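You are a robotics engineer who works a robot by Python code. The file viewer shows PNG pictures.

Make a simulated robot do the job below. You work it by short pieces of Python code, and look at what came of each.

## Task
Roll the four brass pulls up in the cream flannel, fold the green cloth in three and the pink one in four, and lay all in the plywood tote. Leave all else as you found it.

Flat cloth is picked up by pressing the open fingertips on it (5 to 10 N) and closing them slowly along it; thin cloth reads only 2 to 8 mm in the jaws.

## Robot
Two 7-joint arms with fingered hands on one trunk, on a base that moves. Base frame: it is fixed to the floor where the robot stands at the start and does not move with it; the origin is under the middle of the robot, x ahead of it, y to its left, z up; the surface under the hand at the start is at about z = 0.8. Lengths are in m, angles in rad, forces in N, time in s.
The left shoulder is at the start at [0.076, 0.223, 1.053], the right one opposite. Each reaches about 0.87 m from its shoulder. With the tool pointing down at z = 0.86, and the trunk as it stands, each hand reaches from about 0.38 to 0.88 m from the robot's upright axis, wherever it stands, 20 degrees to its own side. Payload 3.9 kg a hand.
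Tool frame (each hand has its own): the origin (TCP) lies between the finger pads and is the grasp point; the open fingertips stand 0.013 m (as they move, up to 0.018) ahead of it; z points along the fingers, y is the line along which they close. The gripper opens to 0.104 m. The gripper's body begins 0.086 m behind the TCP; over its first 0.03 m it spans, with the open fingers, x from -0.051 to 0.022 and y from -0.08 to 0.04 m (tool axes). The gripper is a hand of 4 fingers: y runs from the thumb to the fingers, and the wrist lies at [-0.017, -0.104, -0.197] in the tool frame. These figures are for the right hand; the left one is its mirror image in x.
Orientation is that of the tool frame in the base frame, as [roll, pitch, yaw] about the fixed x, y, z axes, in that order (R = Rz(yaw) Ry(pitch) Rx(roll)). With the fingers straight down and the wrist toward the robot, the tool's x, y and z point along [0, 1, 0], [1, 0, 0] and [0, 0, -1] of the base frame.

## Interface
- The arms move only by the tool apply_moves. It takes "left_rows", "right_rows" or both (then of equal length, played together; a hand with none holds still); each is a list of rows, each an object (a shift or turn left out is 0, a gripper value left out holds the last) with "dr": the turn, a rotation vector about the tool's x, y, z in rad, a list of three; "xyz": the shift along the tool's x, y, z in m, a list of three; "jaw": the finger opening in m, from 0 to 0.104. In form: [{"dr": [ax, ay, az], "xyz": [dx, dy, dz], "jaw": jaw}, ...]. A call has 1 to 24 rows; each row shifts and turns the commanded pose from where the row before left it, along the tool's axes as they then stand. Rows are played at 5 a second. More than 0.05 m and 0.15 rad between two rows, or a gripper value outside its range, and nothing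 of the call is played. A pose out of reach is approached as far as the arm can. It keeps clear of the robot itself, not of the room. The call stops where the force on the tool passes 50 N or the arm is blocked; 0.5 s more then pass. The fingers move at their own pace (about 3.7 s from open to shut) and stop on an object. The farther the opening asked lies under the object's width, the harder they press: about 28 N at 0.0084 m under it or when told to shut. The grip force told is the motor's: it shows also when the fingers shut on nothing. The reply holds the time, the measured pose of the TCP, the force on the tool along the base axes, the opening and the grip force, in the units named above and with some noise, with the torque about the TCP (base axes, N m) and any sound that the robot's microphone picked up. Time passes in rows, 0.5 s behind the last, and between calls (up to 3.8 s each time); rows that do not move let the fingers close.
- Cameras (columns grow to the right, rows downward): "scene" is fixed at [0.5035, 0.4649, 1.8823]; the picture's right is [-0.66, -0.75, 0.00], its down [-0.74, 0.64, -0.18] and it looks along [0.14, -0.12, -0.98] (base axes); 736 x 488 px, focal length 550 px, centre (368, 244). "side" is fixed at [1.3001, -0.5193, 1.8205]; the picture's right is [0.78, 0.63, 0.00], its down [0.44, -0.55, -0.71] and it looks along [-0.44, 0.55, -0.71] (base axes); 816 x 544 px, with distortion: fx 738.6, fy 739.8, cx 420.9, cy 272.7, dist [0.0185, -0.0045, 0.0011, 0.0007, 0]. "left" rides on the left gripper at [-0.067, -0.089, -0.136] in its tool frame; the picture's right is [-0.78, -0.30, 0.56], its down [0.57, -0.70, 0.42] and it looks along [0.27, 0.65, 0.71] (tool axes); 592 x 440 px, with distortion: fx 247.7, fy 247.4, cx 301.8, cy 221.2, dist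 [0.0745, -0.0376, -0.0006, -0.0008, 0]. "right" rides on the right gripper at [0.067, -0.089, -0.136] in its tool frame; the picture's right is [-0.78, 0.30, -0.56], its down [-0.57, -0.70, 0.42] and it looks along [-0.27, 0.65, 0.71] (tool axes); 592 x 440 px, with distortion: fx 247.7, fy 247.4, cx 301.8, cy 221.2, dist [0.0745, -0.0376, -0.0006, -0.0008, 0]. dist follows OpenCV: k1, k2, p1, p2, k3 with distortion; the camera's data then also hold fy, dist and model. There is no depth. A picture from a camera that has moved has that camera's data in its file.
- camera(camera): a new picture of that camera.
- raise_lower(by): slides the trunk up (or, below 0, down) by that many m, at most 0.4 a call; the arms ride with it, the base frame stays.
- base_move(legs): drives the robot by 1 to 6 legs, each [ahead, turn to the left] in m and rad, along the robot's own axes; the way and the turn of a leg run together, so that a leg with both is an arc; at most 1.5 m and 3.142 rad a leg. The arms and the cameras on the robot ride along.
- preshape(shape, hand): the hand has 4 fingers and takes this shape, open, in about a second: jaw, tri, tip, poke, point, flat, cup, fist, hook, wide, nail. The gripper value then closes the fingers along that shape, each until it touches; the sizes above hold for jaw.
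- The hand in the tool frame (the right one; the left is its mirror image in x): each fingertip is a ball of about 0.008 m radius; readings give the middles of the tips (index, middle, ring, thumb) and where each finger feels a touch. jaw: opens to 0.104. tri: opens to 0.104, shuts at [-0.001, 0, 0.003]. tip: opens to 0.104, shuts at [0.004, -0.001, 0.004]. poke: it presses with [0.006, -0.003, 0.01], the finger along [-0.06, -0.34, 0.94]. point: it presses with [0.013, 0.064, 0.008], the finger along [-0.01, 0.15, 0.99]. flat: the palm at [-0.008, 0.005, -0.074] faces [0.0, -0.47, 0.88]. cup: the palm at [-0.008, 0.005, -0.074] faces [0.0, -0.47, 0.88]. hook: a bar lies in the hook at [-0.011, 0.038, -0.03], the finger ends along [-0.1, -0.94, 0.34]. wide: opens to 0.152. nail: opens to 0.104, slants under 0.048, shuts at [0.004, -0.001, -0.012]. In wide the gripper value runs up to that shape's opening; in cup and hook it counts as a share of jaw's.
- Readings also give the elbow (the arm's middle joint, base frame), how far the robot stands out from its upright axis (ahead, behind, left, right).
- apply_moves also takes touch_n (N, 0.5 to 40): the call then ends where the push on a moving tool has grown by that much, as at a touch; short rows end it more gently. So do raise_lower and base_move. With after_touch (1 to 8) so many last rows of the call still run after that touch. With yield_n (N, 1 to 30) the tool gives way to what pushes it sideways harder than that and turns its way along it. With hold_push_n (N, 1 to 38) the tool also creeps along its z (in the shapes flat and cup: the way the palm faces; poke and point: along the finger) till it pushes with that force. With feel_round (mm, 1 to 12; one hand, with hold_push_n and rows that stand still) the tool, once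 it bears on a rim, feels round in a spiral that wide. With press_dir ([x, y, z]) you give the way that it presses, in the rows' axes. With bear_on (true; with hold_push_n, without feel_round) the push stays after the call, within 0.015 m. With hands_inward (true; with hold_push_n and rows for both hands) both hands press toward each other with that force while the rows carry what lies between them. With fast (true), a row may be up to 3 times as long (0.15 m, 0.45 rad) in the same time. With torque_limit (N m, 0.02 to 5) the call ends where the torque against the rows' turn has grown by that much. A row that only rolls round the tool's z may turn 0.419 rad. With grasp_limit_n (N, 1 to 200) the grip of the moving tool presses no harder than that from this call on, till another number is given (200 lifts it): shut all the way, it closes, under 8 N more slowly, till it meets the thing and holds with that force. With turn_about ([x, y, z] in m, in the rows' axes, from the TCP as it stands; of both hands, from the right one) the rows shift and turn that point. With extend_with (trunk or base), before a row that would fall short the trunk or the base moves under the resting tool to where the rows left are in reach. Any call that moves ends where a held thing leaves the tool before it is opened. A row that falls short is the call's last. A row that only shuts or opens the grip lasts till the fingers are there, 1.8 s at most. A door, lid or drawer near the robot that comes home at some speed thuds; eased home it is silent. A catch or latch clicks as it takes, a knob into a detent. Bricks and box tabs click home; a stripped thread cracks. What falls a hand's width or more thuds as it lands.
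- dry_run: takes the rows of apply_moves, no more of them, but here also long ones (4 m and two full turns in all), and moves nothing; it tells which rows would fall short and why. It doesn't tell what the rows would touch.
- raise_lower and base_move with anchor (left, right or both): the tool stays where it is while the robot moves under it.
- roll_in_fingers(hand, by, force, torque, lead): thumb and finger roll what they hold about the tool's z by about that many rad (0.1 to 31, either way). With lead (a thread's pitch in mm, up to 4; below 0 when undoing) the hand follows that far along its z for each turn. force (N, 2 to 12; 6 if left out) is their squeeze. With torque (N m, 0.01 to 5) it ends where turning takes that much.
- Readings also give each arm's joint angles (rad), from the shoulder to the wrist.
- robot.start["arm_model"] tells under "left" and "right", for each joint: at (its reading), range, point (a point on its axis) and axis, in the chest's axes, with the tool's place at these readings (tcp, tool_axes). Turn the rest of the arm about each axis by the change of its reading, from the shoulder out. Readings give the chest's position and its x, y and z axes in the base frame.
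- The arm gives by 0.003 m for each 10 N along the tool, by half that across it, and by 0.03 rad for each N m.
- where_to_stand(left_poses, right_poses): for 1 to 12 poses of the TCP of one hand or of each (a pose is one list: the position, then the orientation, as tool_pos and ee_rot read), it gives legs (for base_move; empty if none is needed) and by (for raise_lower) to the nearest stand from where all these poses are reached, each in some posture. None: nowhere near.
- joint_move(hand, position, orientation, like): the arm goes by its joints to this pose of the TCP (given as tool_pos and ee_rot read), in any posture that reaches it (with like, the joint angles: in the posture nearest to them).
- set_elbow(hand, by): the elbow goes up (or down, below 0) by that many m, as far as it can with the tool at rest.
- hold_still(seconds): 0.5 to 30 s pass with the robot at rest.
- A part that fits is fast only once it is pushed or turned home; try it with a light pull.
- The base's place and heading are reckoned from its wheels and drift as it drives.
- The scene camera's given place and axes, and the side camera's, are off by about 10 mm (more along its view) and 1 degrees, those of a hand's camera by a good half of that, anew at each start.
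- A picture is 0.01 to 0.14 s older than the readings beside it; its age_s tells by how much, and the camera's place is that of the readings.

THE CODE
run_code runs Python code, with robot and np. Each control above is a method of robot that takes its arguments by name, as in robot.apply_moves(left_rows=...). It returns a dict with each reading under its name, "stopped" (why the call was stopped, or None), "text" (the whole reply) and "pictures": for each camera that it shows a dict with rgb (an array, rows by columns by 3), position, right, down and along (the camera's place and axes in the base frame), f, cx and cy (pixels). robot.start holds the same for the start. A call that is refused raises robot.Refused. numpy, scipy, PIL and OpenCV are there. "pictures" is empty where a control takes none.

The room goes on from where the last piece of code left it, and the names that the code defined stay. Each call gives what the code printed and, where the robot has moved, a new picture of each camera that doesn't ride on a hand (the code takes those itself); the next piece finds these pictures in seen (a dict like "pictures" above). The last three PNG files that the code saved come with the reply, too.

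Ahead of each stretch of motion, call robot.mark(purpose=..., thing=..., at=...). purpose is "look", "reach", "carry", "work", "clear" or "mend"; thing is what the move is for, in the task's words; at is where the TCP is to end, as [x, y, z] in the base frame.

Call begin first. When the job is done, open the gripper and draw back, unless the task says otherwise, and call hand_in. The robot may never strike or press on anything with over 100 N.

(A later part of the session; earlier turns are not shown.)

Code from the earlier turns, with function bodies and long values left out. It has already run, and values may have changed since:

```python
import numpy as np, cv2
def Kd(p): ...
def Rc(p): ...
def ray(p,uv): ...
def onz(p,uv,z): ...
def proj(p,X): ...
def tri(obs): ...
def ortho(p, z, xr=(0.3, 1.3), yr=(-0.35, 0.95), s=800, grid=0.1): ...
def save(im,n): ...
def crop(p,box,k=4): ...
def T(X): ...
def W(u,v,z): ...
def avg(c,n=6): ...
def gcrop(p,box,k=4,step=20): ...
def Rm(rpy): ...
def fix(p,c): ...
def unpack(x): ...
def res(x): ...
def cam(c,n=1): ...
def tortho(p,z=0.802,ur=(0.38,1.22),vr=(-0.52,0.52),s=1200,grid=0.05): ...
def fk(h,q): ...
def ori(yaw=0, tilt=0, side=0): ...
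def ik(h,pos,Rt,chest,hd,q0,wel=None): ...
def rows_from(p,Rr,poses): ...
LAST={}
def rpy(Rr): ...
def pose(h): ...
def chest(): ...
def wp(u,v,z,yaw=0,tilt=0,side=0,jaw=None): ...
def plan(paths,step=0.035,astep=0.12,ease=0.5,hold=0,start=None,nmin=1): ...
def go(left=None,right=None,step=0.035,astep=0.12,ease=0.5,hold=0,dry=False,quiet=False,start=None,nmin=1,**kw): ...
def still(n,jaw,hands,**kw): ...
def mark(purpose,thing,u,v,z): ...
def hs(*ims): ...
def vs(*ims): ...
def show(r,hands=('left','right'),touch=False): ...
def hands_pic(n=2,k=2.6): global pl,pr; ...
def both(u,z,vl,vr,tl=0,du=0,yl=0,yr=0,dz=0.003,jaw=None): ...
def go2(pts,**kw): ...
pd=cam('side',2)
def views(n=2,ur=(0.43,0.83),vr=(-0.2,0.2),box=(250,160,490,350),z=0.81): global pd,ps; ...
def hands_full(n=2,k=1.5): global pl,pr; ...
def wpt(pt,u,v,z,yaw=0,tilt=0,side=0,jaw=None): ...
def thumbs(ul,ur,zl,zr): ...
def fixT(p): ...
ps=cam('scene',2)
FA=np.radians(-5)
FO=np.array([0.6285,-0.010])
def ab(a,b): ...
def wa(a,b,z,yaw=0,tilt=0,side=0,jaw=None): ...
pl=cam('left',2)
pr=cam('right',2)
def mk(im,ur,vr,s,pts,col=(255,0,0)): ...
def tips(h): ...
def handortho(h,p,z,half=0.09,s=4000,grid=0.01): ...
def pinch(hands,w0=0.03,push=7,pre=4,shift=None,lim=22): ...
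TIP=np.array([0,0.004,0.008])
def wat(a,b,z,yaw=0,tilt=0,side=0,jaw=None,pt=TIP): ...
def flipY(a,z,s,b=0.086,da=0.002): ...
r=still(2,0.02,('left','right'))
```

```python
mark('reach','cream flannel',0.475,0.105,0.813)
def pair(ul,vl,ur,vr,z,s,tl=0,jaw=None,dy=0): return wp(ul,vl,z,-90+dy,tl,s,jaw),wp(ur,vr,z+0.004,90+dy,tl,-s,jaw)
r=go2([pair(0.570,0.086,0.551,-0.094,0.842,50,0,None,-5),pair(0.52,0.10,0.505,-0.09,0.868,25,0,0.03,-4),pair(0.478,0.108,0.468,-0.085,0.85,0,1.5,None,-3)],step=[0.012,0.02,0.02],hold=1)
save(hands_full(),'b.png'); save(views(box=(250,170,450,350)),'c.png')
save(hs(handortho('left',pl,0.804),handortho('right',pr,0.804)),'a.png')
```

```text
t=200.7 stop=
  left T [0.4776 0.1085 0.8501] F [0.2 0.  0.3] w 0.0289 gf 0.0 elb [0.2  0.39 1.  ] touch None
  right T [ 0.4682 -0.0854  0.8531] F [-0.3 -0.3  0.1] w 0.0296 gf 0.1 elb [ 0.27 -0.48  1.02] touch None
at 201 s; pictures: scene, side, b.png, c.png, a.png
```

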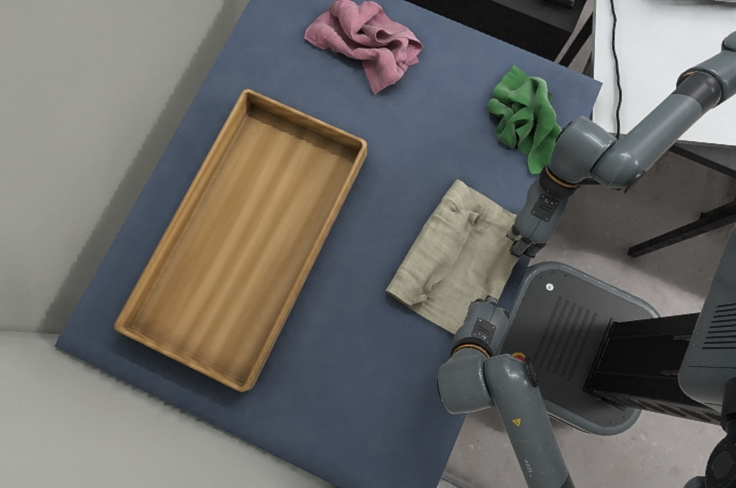

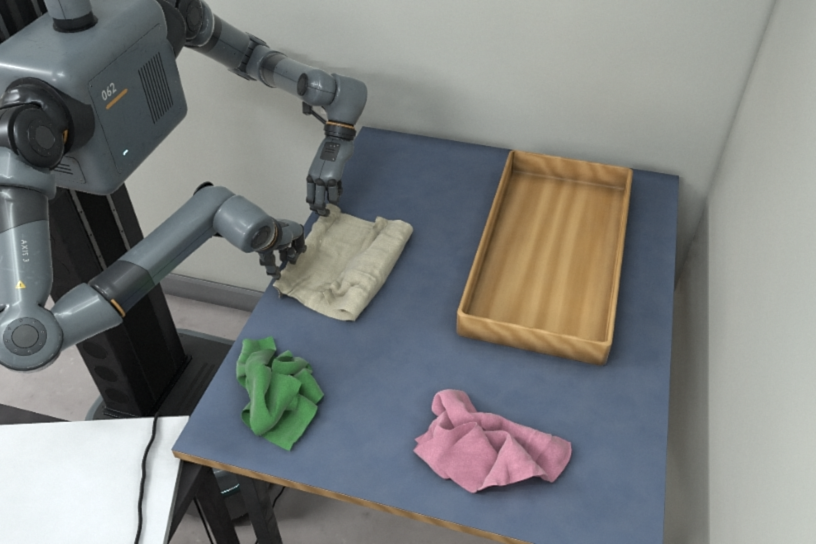

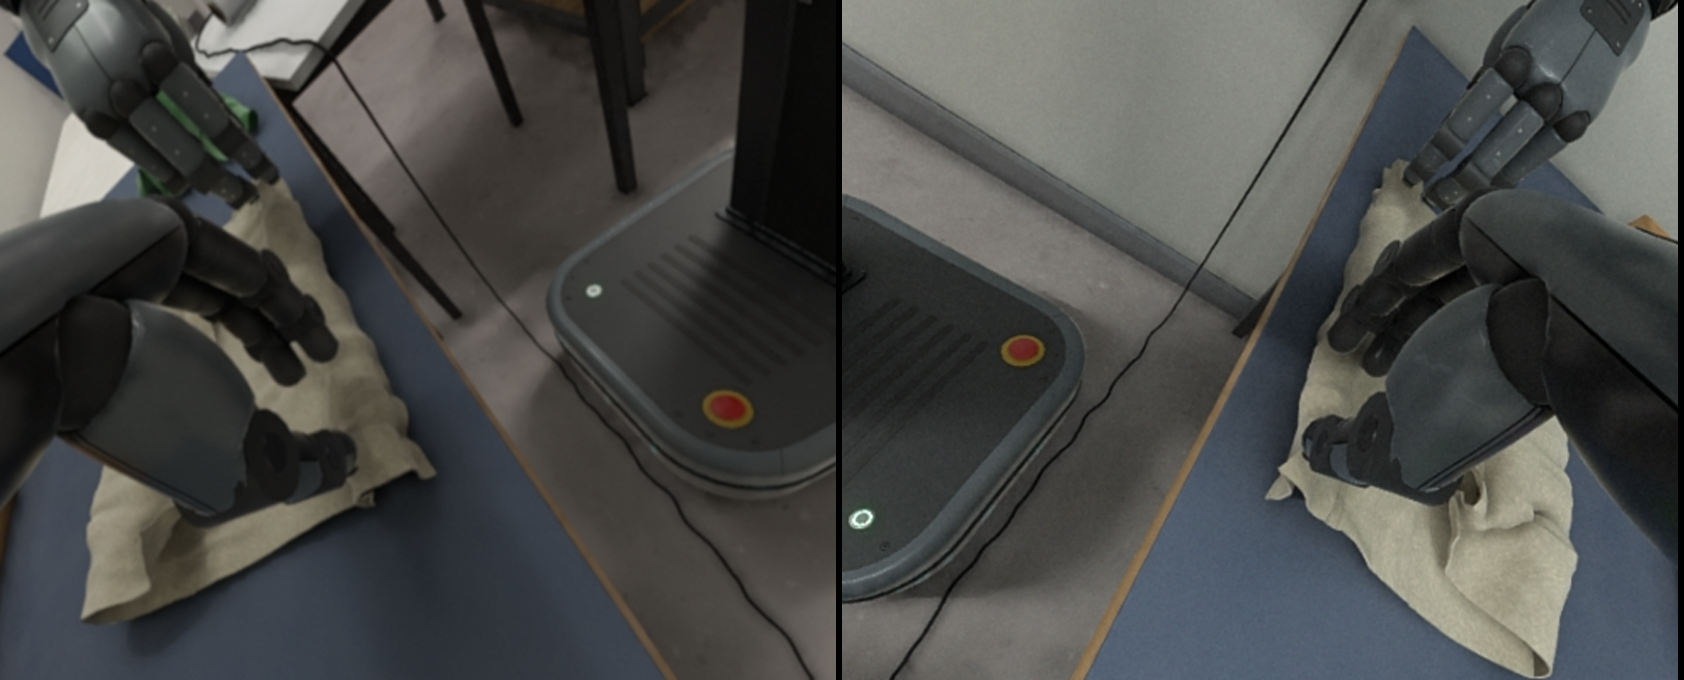

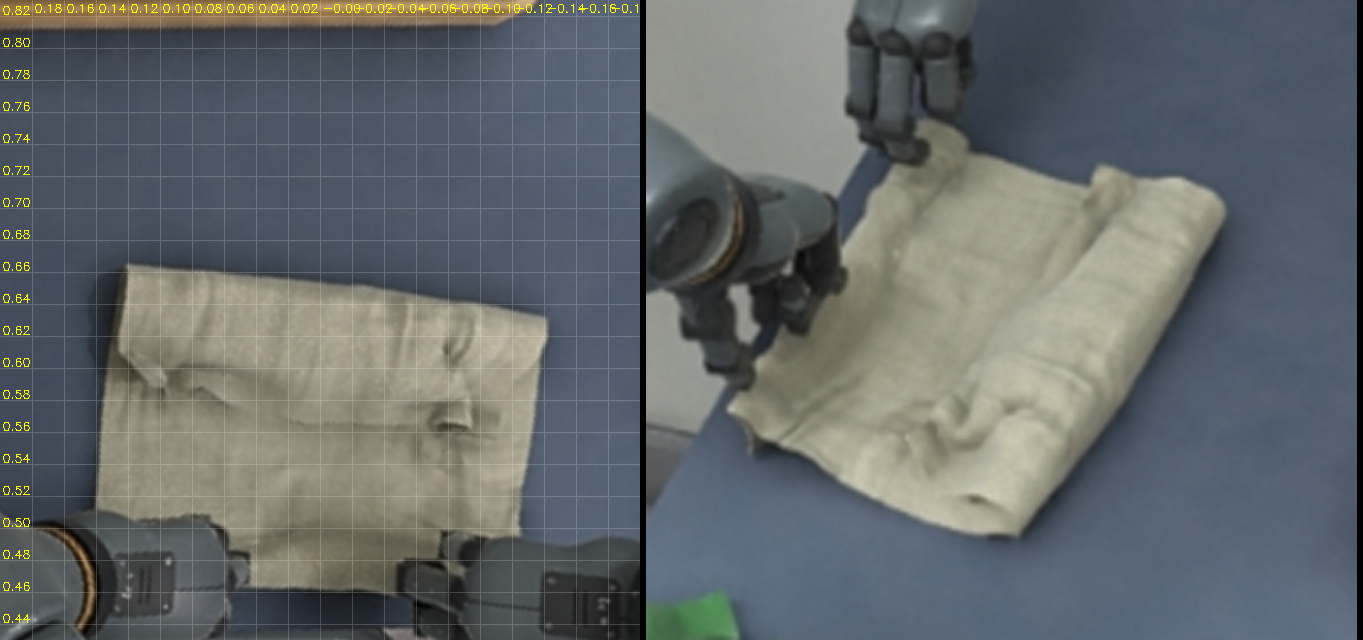

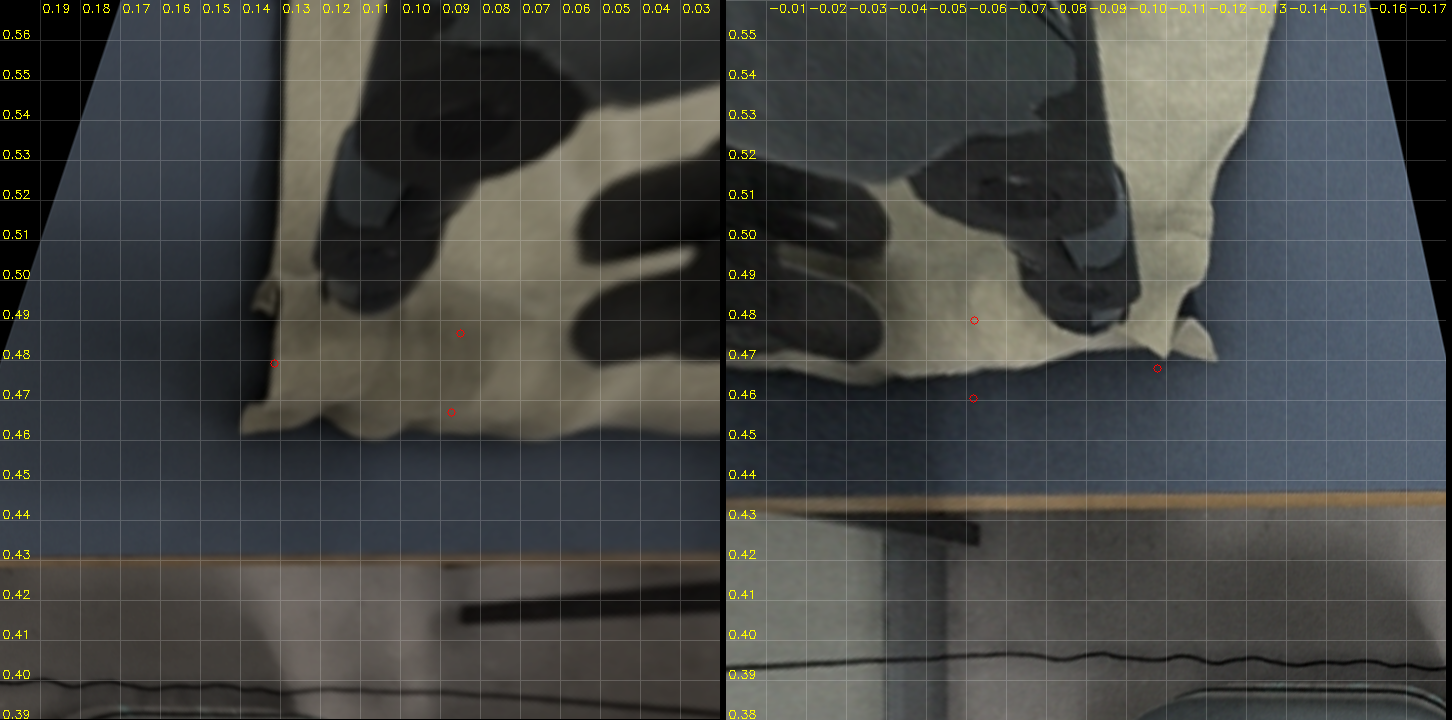

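```python
r=go(left=wp(0.472,0.100,0.8155,-92,1.5),right=wp(0.480,-0.084,0.819,88,1.5),step=0.011)
mark('work','cream flannel',0.472,0.09,0.812)
r=pinch(('left','right'),0.03,7,5,shift={'left':0.009,'right':0.009})
def flipN(al,ar,z,s,bl=0.094,br=-0.080): return wat(al,bl,z-0.002,-90,0,s),wat(ar,br,z+0.002,90,0,-s)
for h in('left','right'):
    t=T(pose(h)[0]+pose(h)[1]@TIP)[:2]-FO; print(h,t@[np.cos(FA),np.sin(FA)],t@[-np.sin(FA),np.cos(FA)])
save(hands_pic(),'a.png')
```

```text
t=201.9 stop=
  left T [0.4721 0.0996 0.8154] F [0.1 0.1 0.4] w 0.0292 gf 0.0 elb [0.19 0.38 0.99] touch None
  right T [ 0.4796 -0.0836  0.8201] F [-0.  -0.3  0.6] w 0.0296 gf 0.0 elb [ 0.27 -0.47  1.01] touch None
t=204.7 stop=
  left T [0.4714 0.0905 0.8109] F [-0.4  1.3  8.9] w 0.0052 gf 21.9 elb [0.19 0.38 0.98] touch None
  right T [ 0.4799 -0.0743  0.8147] F [-0.2 -1.4  9.5] w 0.0092 gf 21.6 elb [ 0.27 -0.46  1.  ] touch None
left -0.16498618899234704 0.08213304719649406
right -0.1425972330576807 -0.07280521357906637
at 205 s; pictures: scene, side, a.png
```

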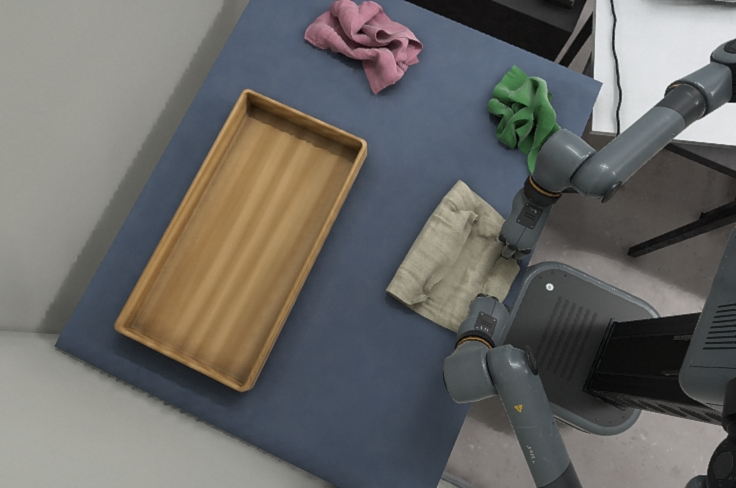

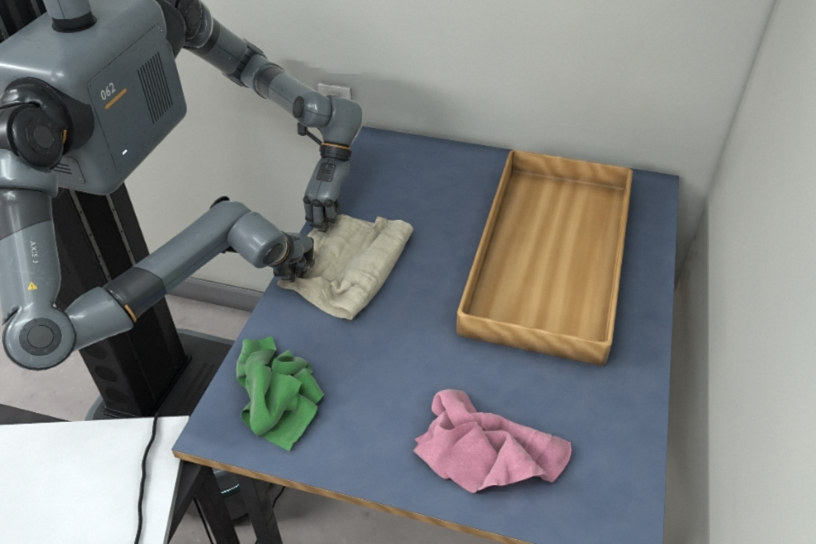

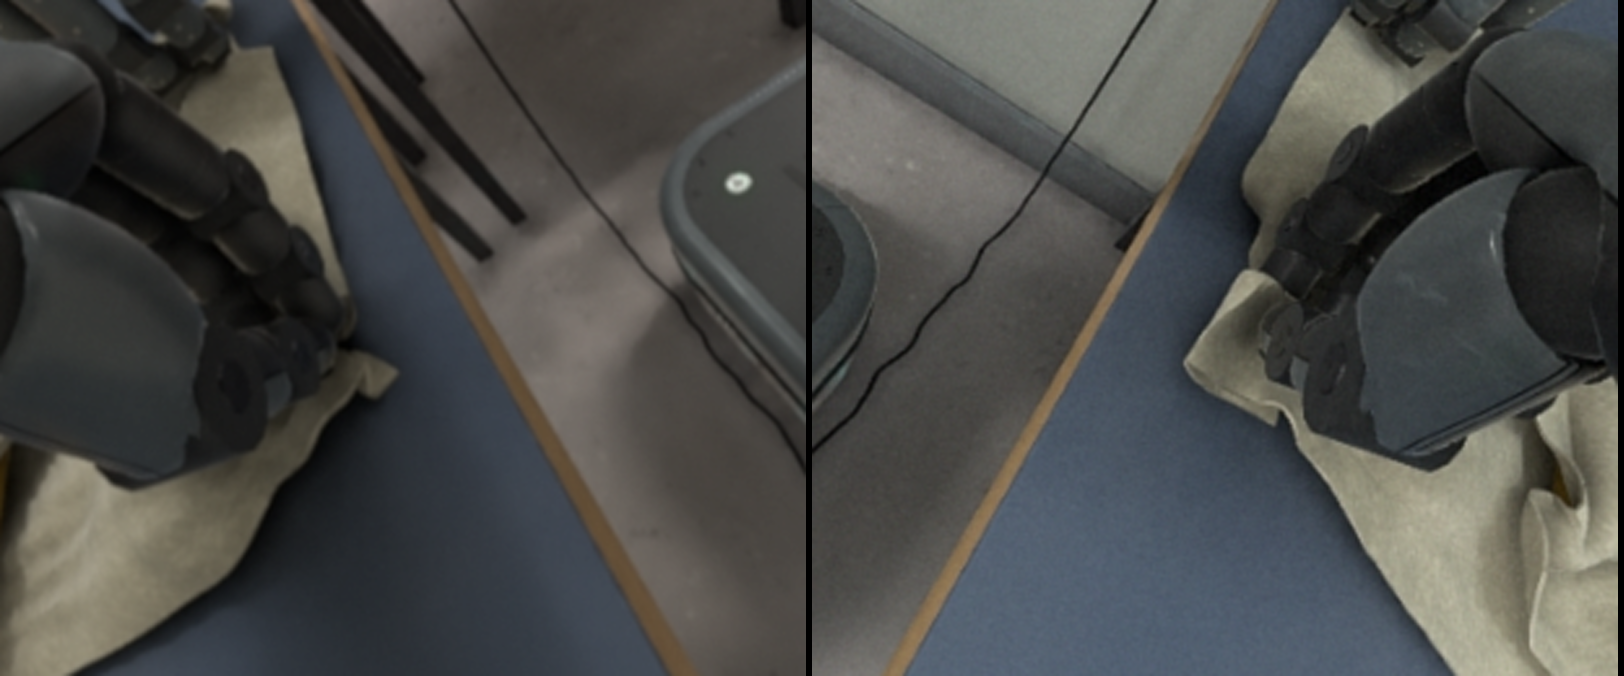

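```python
def arcN(ang,s,rl=0.133,rr=0.112):
    t=np.radians(ang)
    return wat(-0.0245-rl*np.cos(t),0.083,0.801+rl*np.sin(t),-90,0,s),wat(-0.0245-rr*np.cos(t),-0.074,0.805+rr*np.sin(t),90,0,-s)
mark('work','cream flannel',*ab(0.07,0.085),0.83)
r=go2([arcN(8,0),arcN(30,-4),arcN(60,-10),arcN(88,-16)],step=0.018)
save(hands_full(),'b.png'); save(views(box=(250,150,450,330)),'c.png')
```

```text
t=207.9 stop=
  left T [0.6099 0.0774 0.9374] F [ 0.9 -0.6  0.2] w 0.003 gf 22.3 elb [0.38 0.32 1.04] touch None
  right T [ 0.5964 -0.085   0.9204] F [-0.3 -0.2 -0.4] w 0.003 gf 22.3 elb [ 0.38 -0.41  1.05] touch None
at 208 s; pictures: scene, side, b.png, c.png
```

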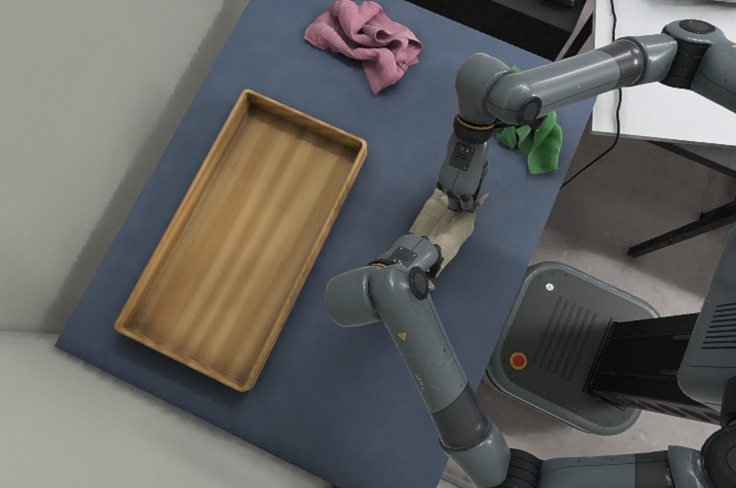

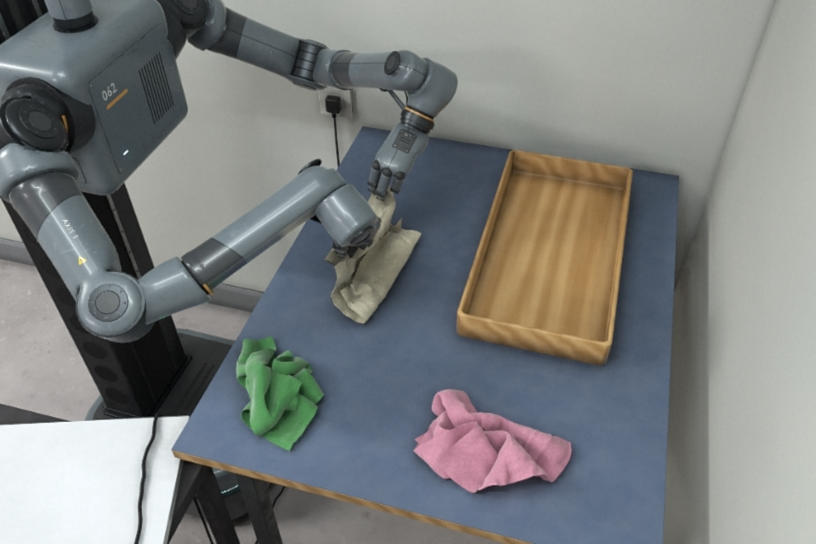

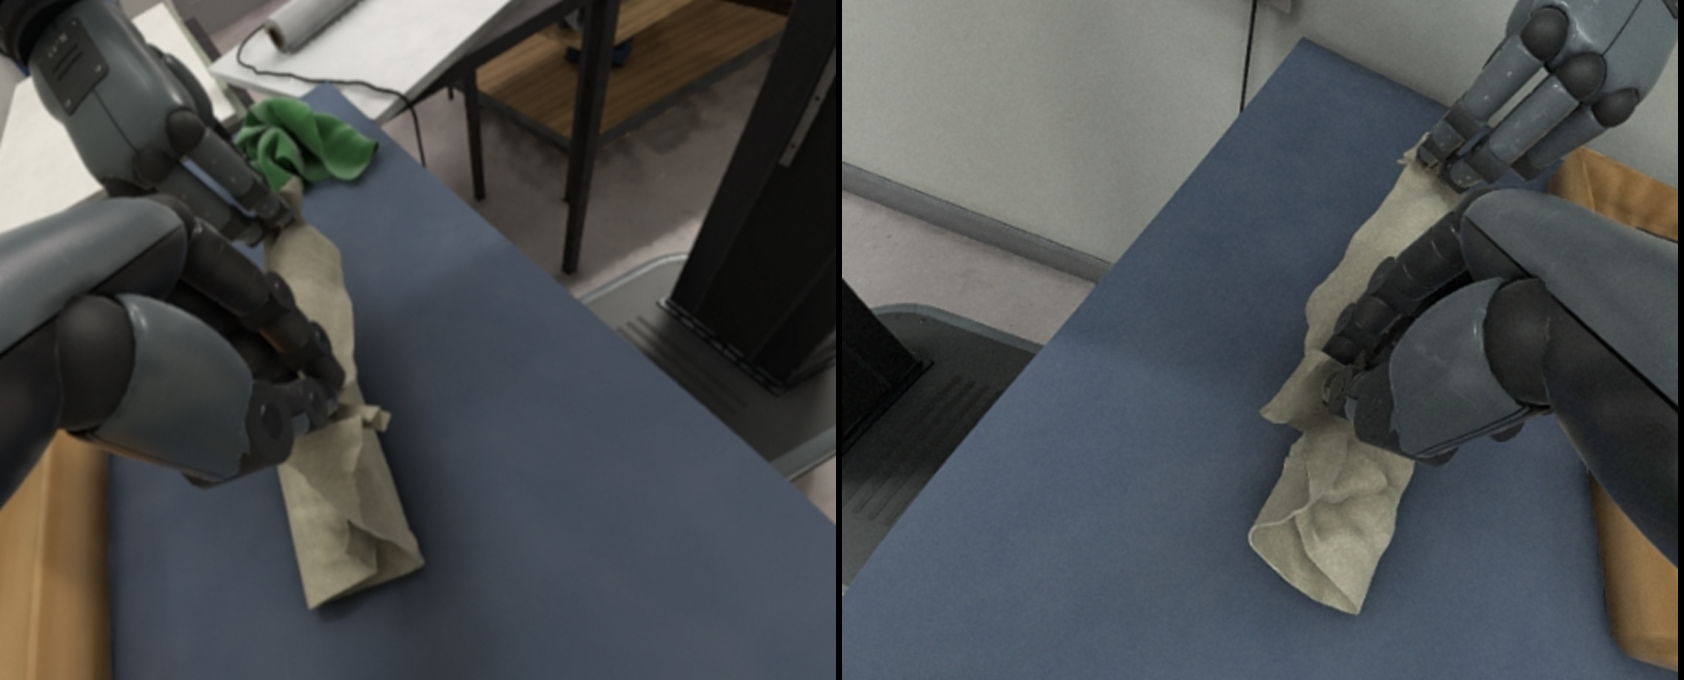

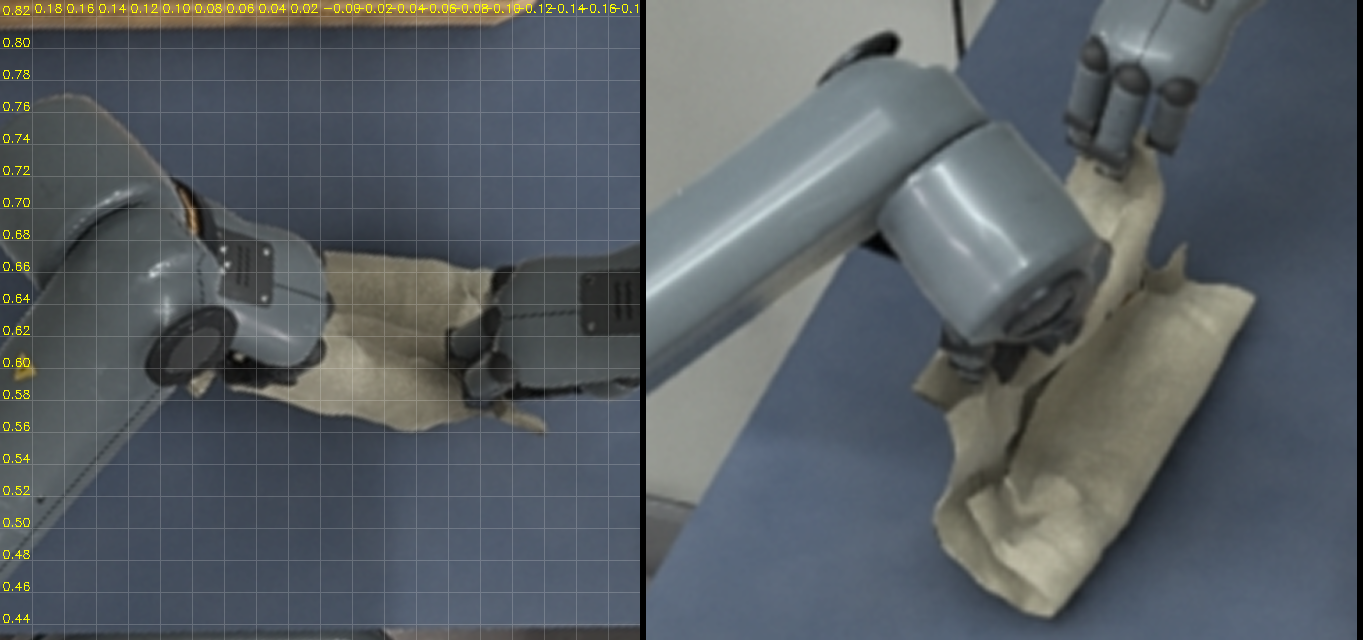

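```python
import inspect, time
save(views(),'a.png'); save(hands_full(),'b.png')
save(crop(pd,(0,0,816,544),1.6),'c.png')
for h in('left','right'): print(h,T(pose(h)[0]),tips(h))
```

```text
left [0.6099 0.0774 0.9374] [[0.6022 0.0714 0.9364]
 [0.6191 0.0695 0.9305]
 [0.6571 0.0767 0.9913]
 [0.6089 0.0777 0.9378]]
right [ 0.5964 -0.085   0.9204] [[ 0.5889 -0.0712  0.9184]
 [ 0.6066 -0.0798  0.9141]
 [ 0.6419 -0.092   0.9732]
 [ 0.5953 -0.0867  0.9211]]
at 208 s; pictures: a.png, b.png, c.png
```

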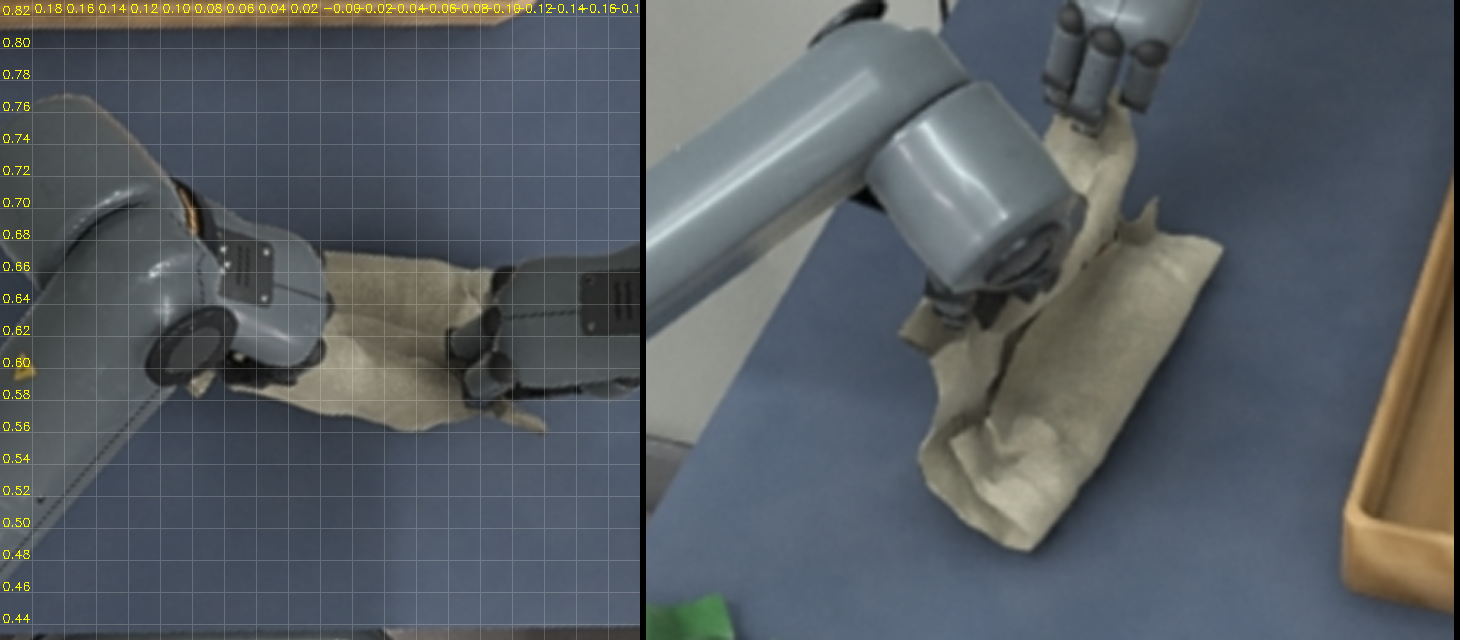

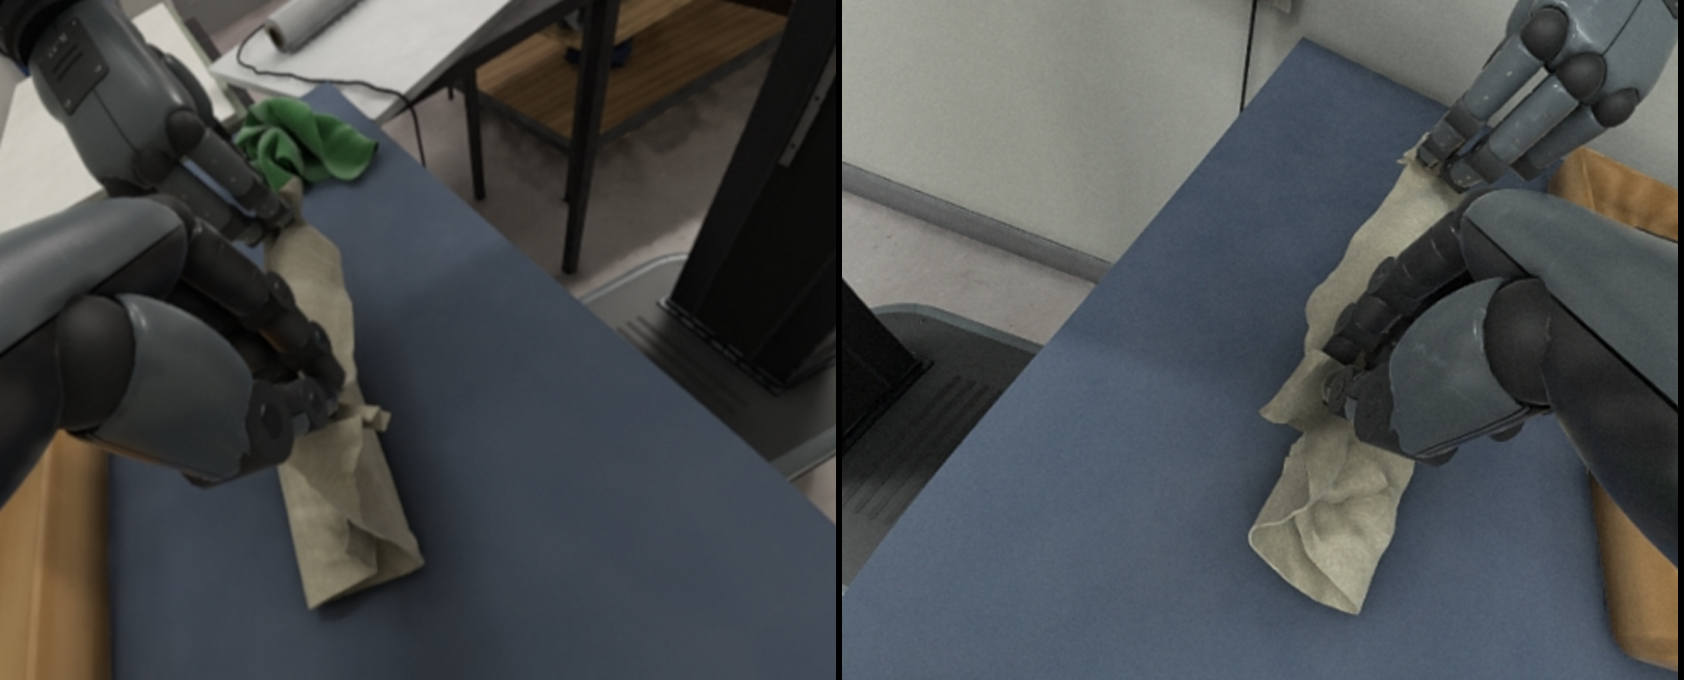

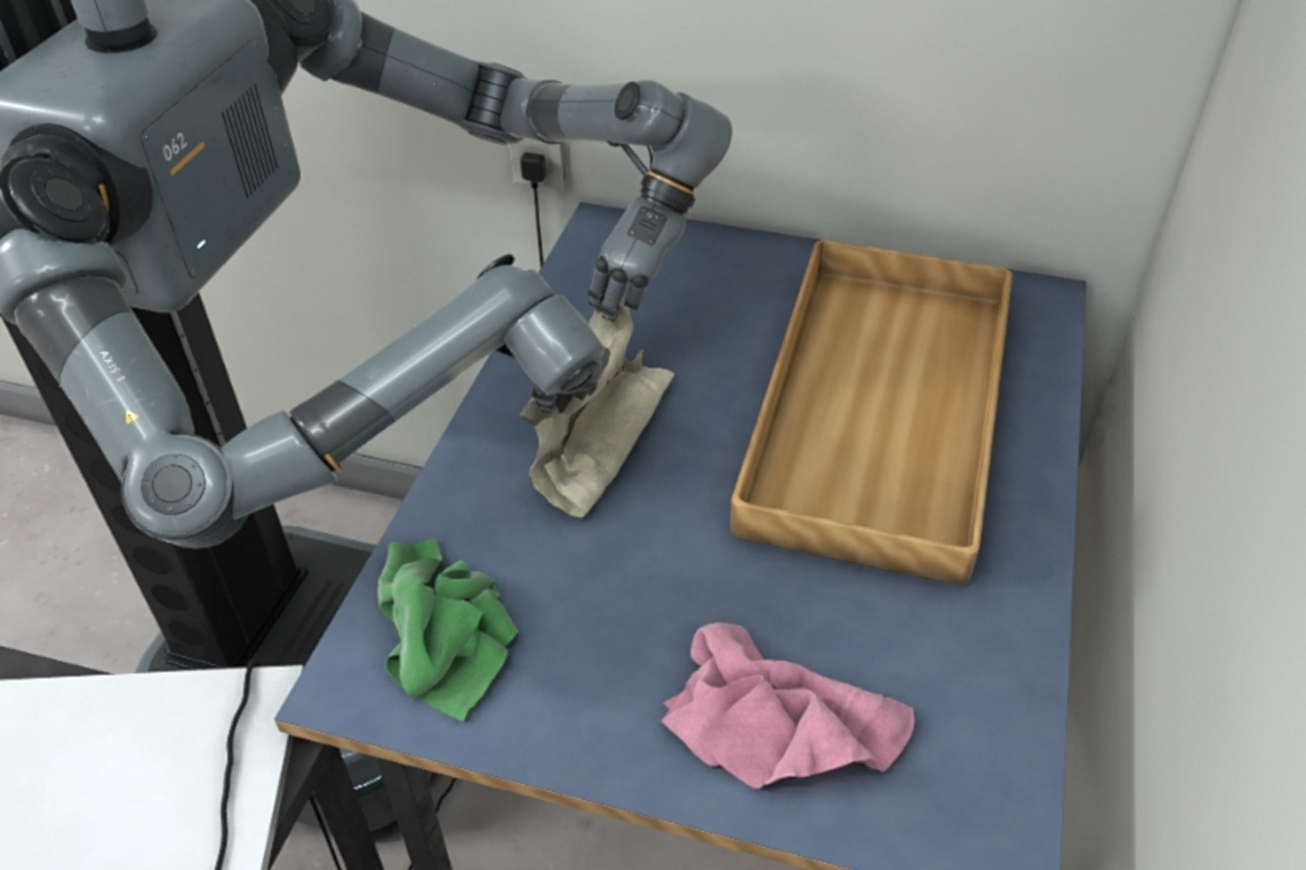

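```python
ur=(0.52,0.76);vr=(-0.2,0.16)
a=tortho(fixT(pd),0.803,ur,vr,2200,0.02); b=tortho(fixT(ps),0.815,ur,vr,2200,0.02)
c=tortho(pl,0.803,ur,vr,2200,0.02); d=tortho(pr,0.803,ur,vr,2200,0.02)
save(vs(hs(a,b),hs(c,d)),'a.png')
print(T(pl['position']),T(pr['position']),T(pd['position']),T(ps['position']))
print(ab(0.0225,0.09),ab(0.0225,-0.09),ab(-0.0225,0.09),ab(-0.0225,-0.09),TIP)
```

```text
[0.5835 0.1669 1.0833] [ 0.567  -0.1683  1.0664] [ 0.9946 -0.9746  1.8239] [0.6488 0.2357 1.8622]
[0.6588 0.0777] [ 0.6431 -0.1016] [0.6139 0.0816] [ 0.5982 -0.0977] [0.    0.004 0.008]
at 208 s; pictures: a.png
```

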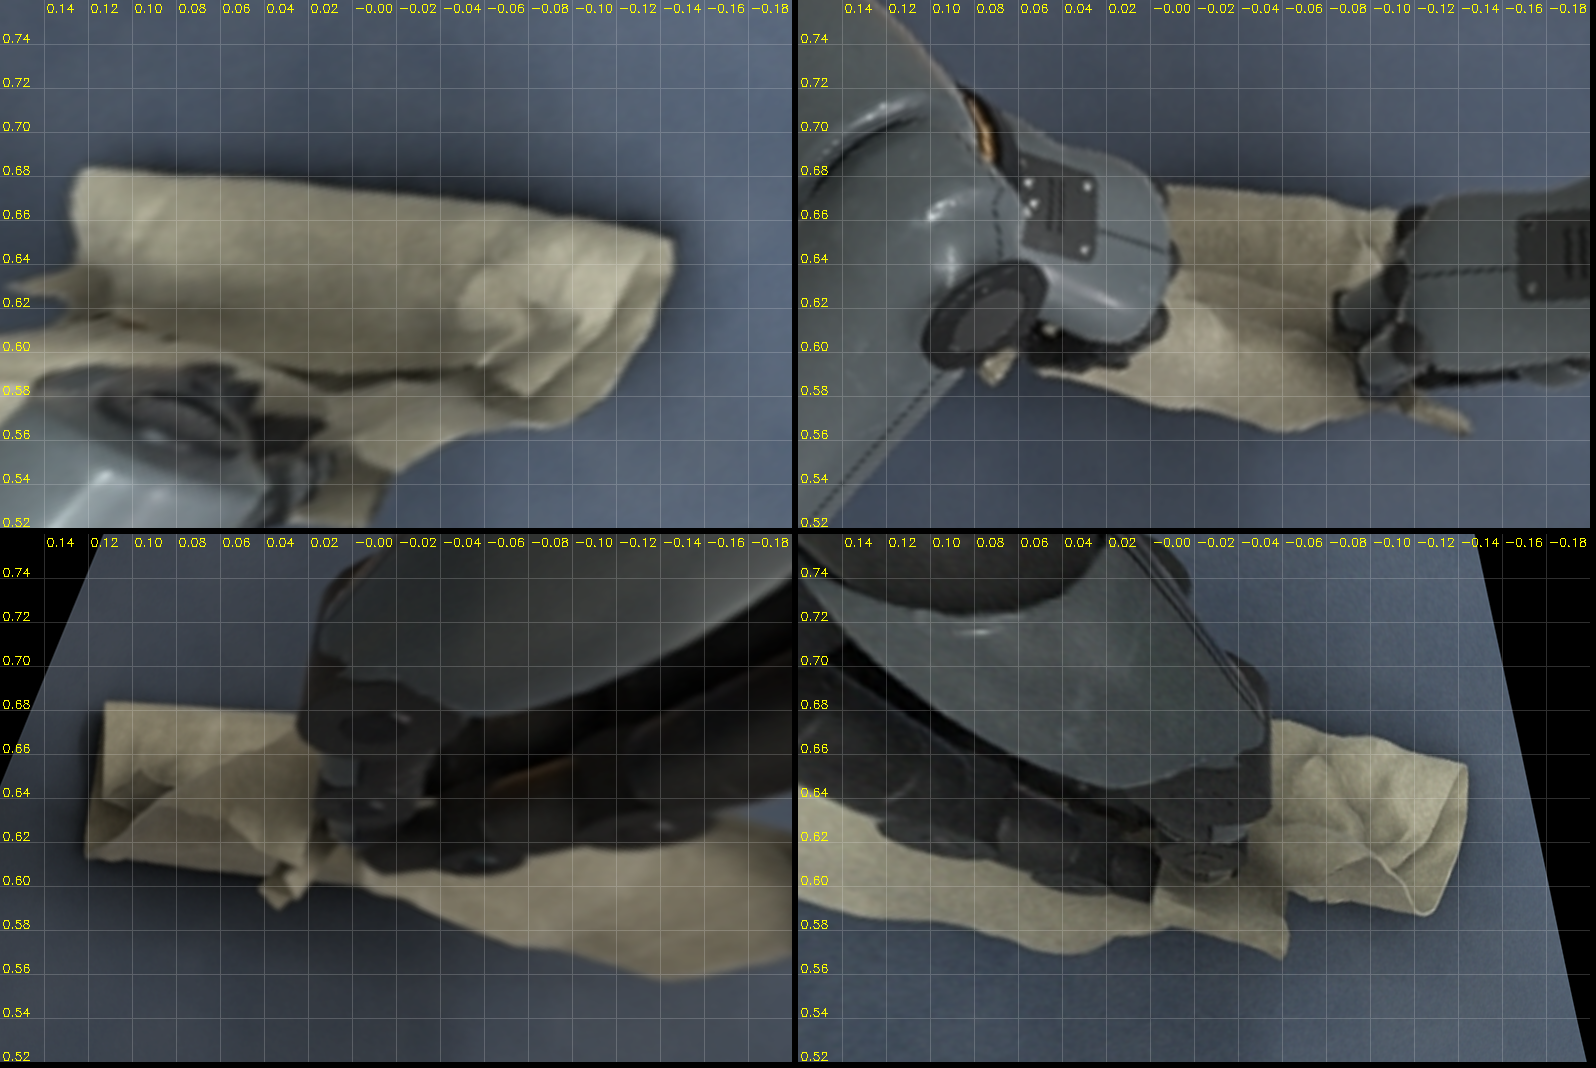

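```python
pd=cam('side',8); ps=cam('scene',8); pr=cam('right',6); pl=cam('left',6)
save(hs(crop(pd,(310,185,440,335),6.5),crop(pr,(190,90,370,410),3.05)),'a.png')
save(crop(pl,(200,130,420,410),3.5),'b.png')
print({k:LAST[k] for k in LAST if 'force' in k})
```

```text
{'left_wrist_force': [1.1, -0.2, 0.2], 'left_finger_force': 22.3, 'right_wrist_force': [-0.2, -0.3, -0.4], 'right_finger_force': 22.3, 'left_mean force': [-3.05, 0.68, -0.95], 'right_mean force': [-1.14, 0.9, 0.49]}
at 208 s; pictures: a.png, b.png
```

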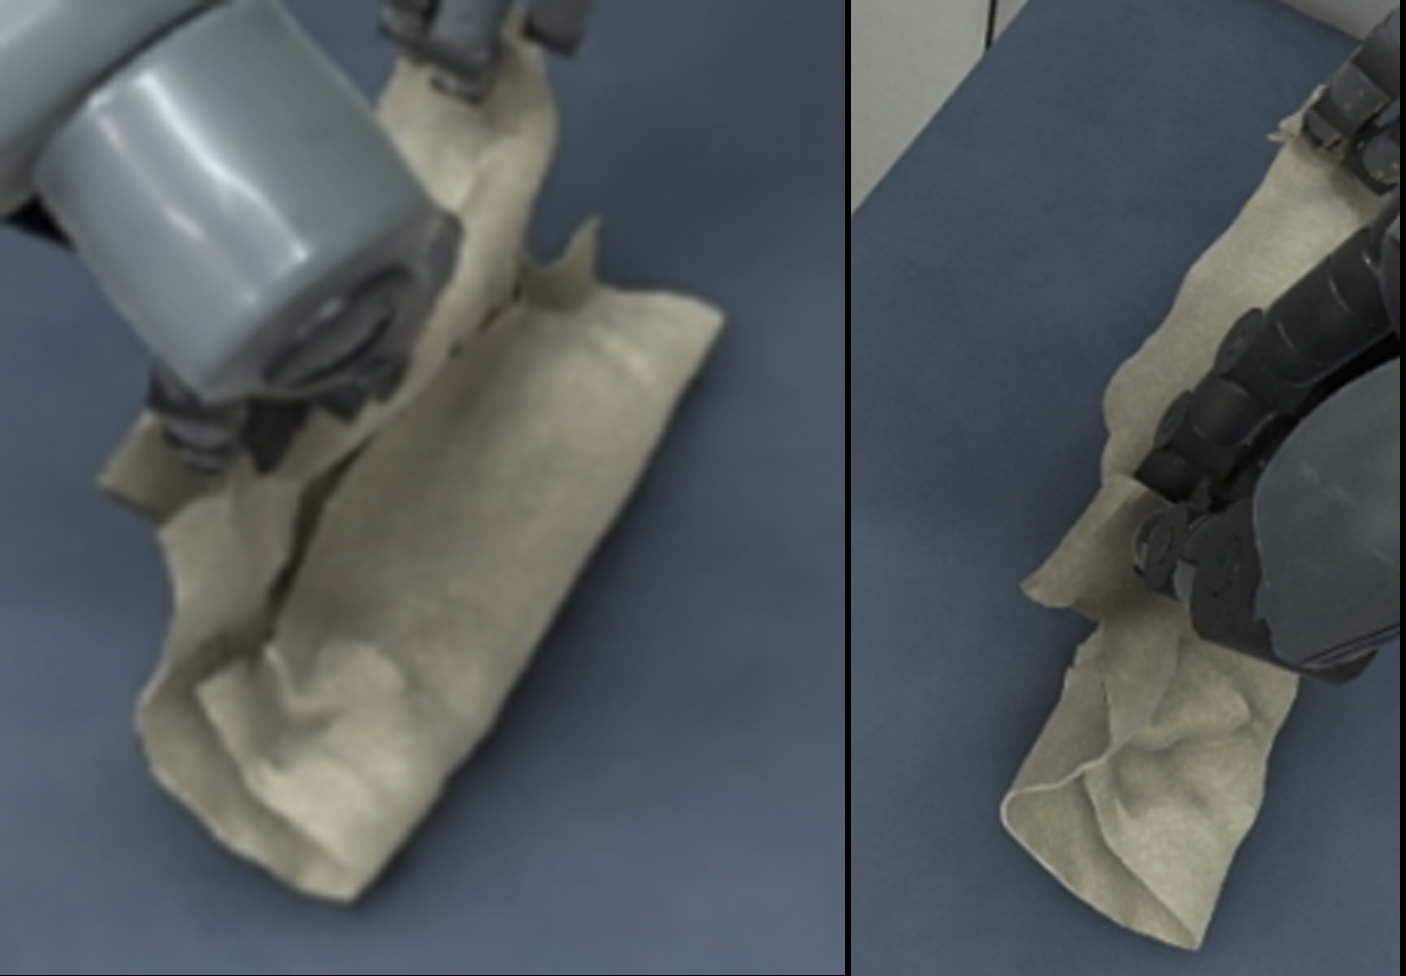

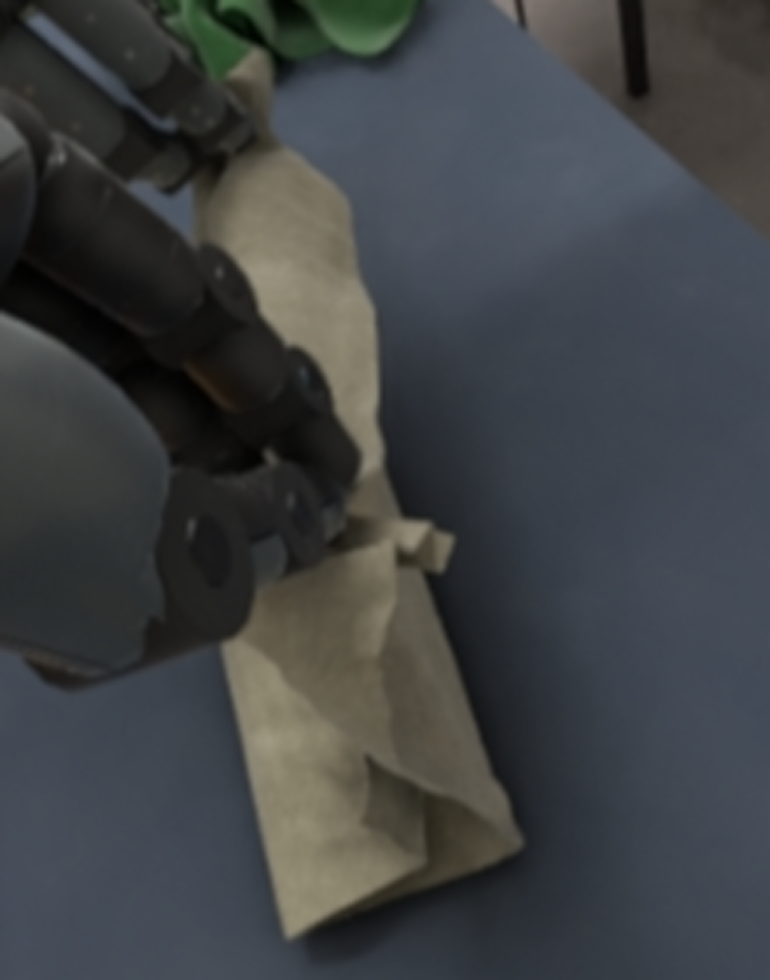

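```python
PD=fixT(pd)
def t2(*obs):
    r=tri(*obs) if False else None
import itertools
def tr(obs):
    try: return tri(obs)
    except Exception as e: return str(e)
print(tr([(PD,(363.8,323.5)),(pr,(303.8,400.8))]))
print(tr([(PD,(331.2,295.8)),(pr,(239.8,356.2))]))
print(tr([(PD,(421.4,233.9)),(pl,(282,398))]))
```

```text
(array([0.6588, 0.118 , 0.8043]), [0.0022163595594427844, 0.0022163595594428044])
(array([0.5912, 0.1035, 0.8431]), [0.0006134216600439977, 0.0006134216600440298])
(array([0.5871, 0.3694, 0.8068]), [0.002481686661263992, 0.0024816866612640326])
at 208 s; pictures: none, as the robot has not moved
```

```python
def overp(th,s,vl,vr,rl=0.103,rr=0.084):
    t=np.radians(th)
    return (wpt(TIP,0.628+rl*np.cos(t),vl,0.826+rl*np.sin(t),-95,0,s),wpt(TIP,0.613+rr*np.cos(t),vr,0.830+rr*np.sin(t),85,0,-s))
path=[overp(75,8,0.074,-0.085),overp(50,0,0.074,-0.090),overp(25,-8,0.073,-0.093),
      (wpt(TIP,0.728,0.072,0.830,-95,0,-13),wpt(TIP,0.696,-0.094,0.833,85,0,13)),
      (wpt(TIP,0.723,0.072,0.809,-95,0,-15),wpt(TIP,0.694,-0.094,0.814,85,0,15))]
for h in('left','right'):
    p,R_=pose(h); print(T(p+R_@TIP))
r=go2(path,step=0.016,dry=True)
```

```text
[0.6073 0.0736 0.9297]
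[ 0.5945 -0.0809  0.9127]
DRY 16 rows: every row is in reach
left fingertips at the last pose, as now bent (base frame): [[0.634, 0.342, 0.815], [0.65, 0.349, 0.81], [0.681, 0.369, 0.87], [0.638, 0.352, 0.816]]
right fingertips at the last pose, as now bent (base frame): [[0.667, 0.187, 0.819], [0.687, 0.186, 0.815], [0.724, 0.188, 0.875], [0.679, 0.176, 0.821]]
at 208 s; pictures: scene, side
```

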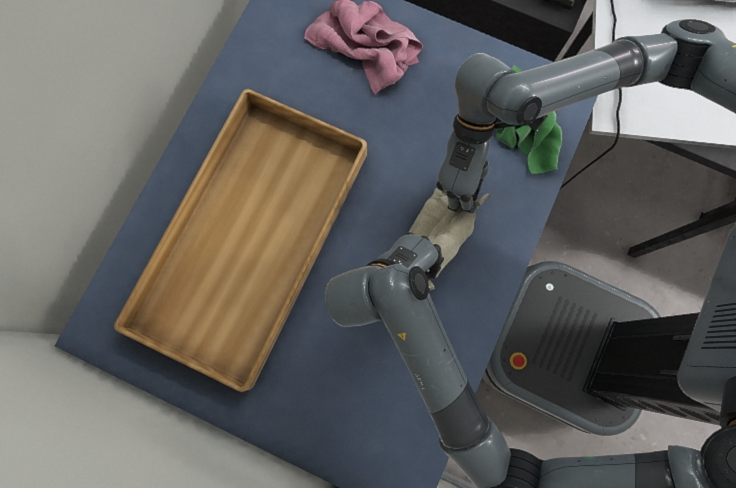

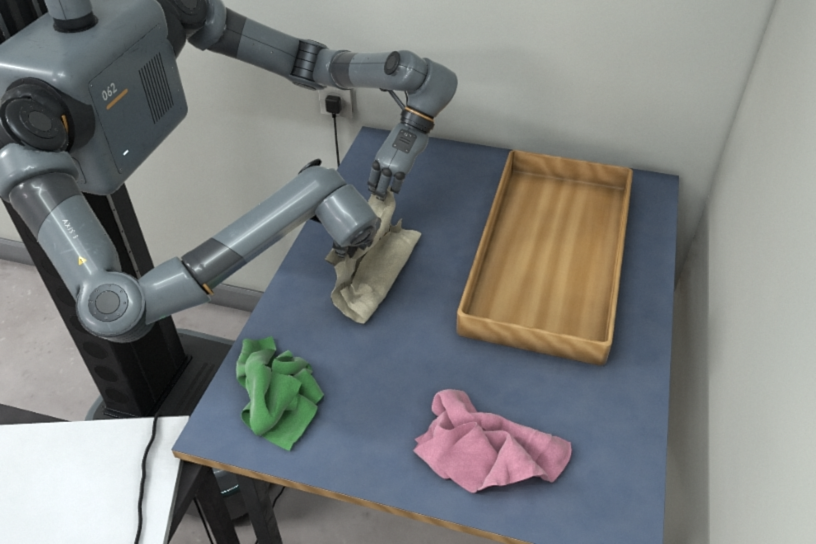

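```python
path=[overp(75,-17,0.074,-0.085),overp(50,-18,0.074,-0.090),overp(25,-18,0.073,-0.093),
      (wpt(TIP,0.728,0.072,0.832,-95,0,-18),wpt(TIP,0.696,-0.094,0.836,85,0,18))]
r=go2(path,step=0.016,dry=True)
if 'every row is in reach' in r['text']:
    mark('work','cream flannel: outer flap over the pulls',0.73,0.076,0.84)
    go2(path,step=0.016)
    save(views(),'a.png'); save(hands_full(),'b.png')
```

```text
DRY 13 rows: left hand would fall short: row 12 (row 12: the arm is stretched; short by 0.006 m and 0.0 rad; the last pose is in reach with the trunk moved by -0.05 m; with extend_with the robot looks for a place from which the rows are in reach)
left fingertips at the last pose, as now bent (base frame): [[0.639, 0.344, 0.838], [0.655, 0.351, 0.832], [0.689, 0.372, 0.89], [0.643, 0.354, 0.839]]
right fingertips at the last pose, as now bent (base frame): [[0.669, 0.188, 0.842], [0.689, 0.187, 0.837], [0.729, 0.19, 0.894], [0.682, 0.177, 0.843]]
at 208 s; pictures: scene, side
```

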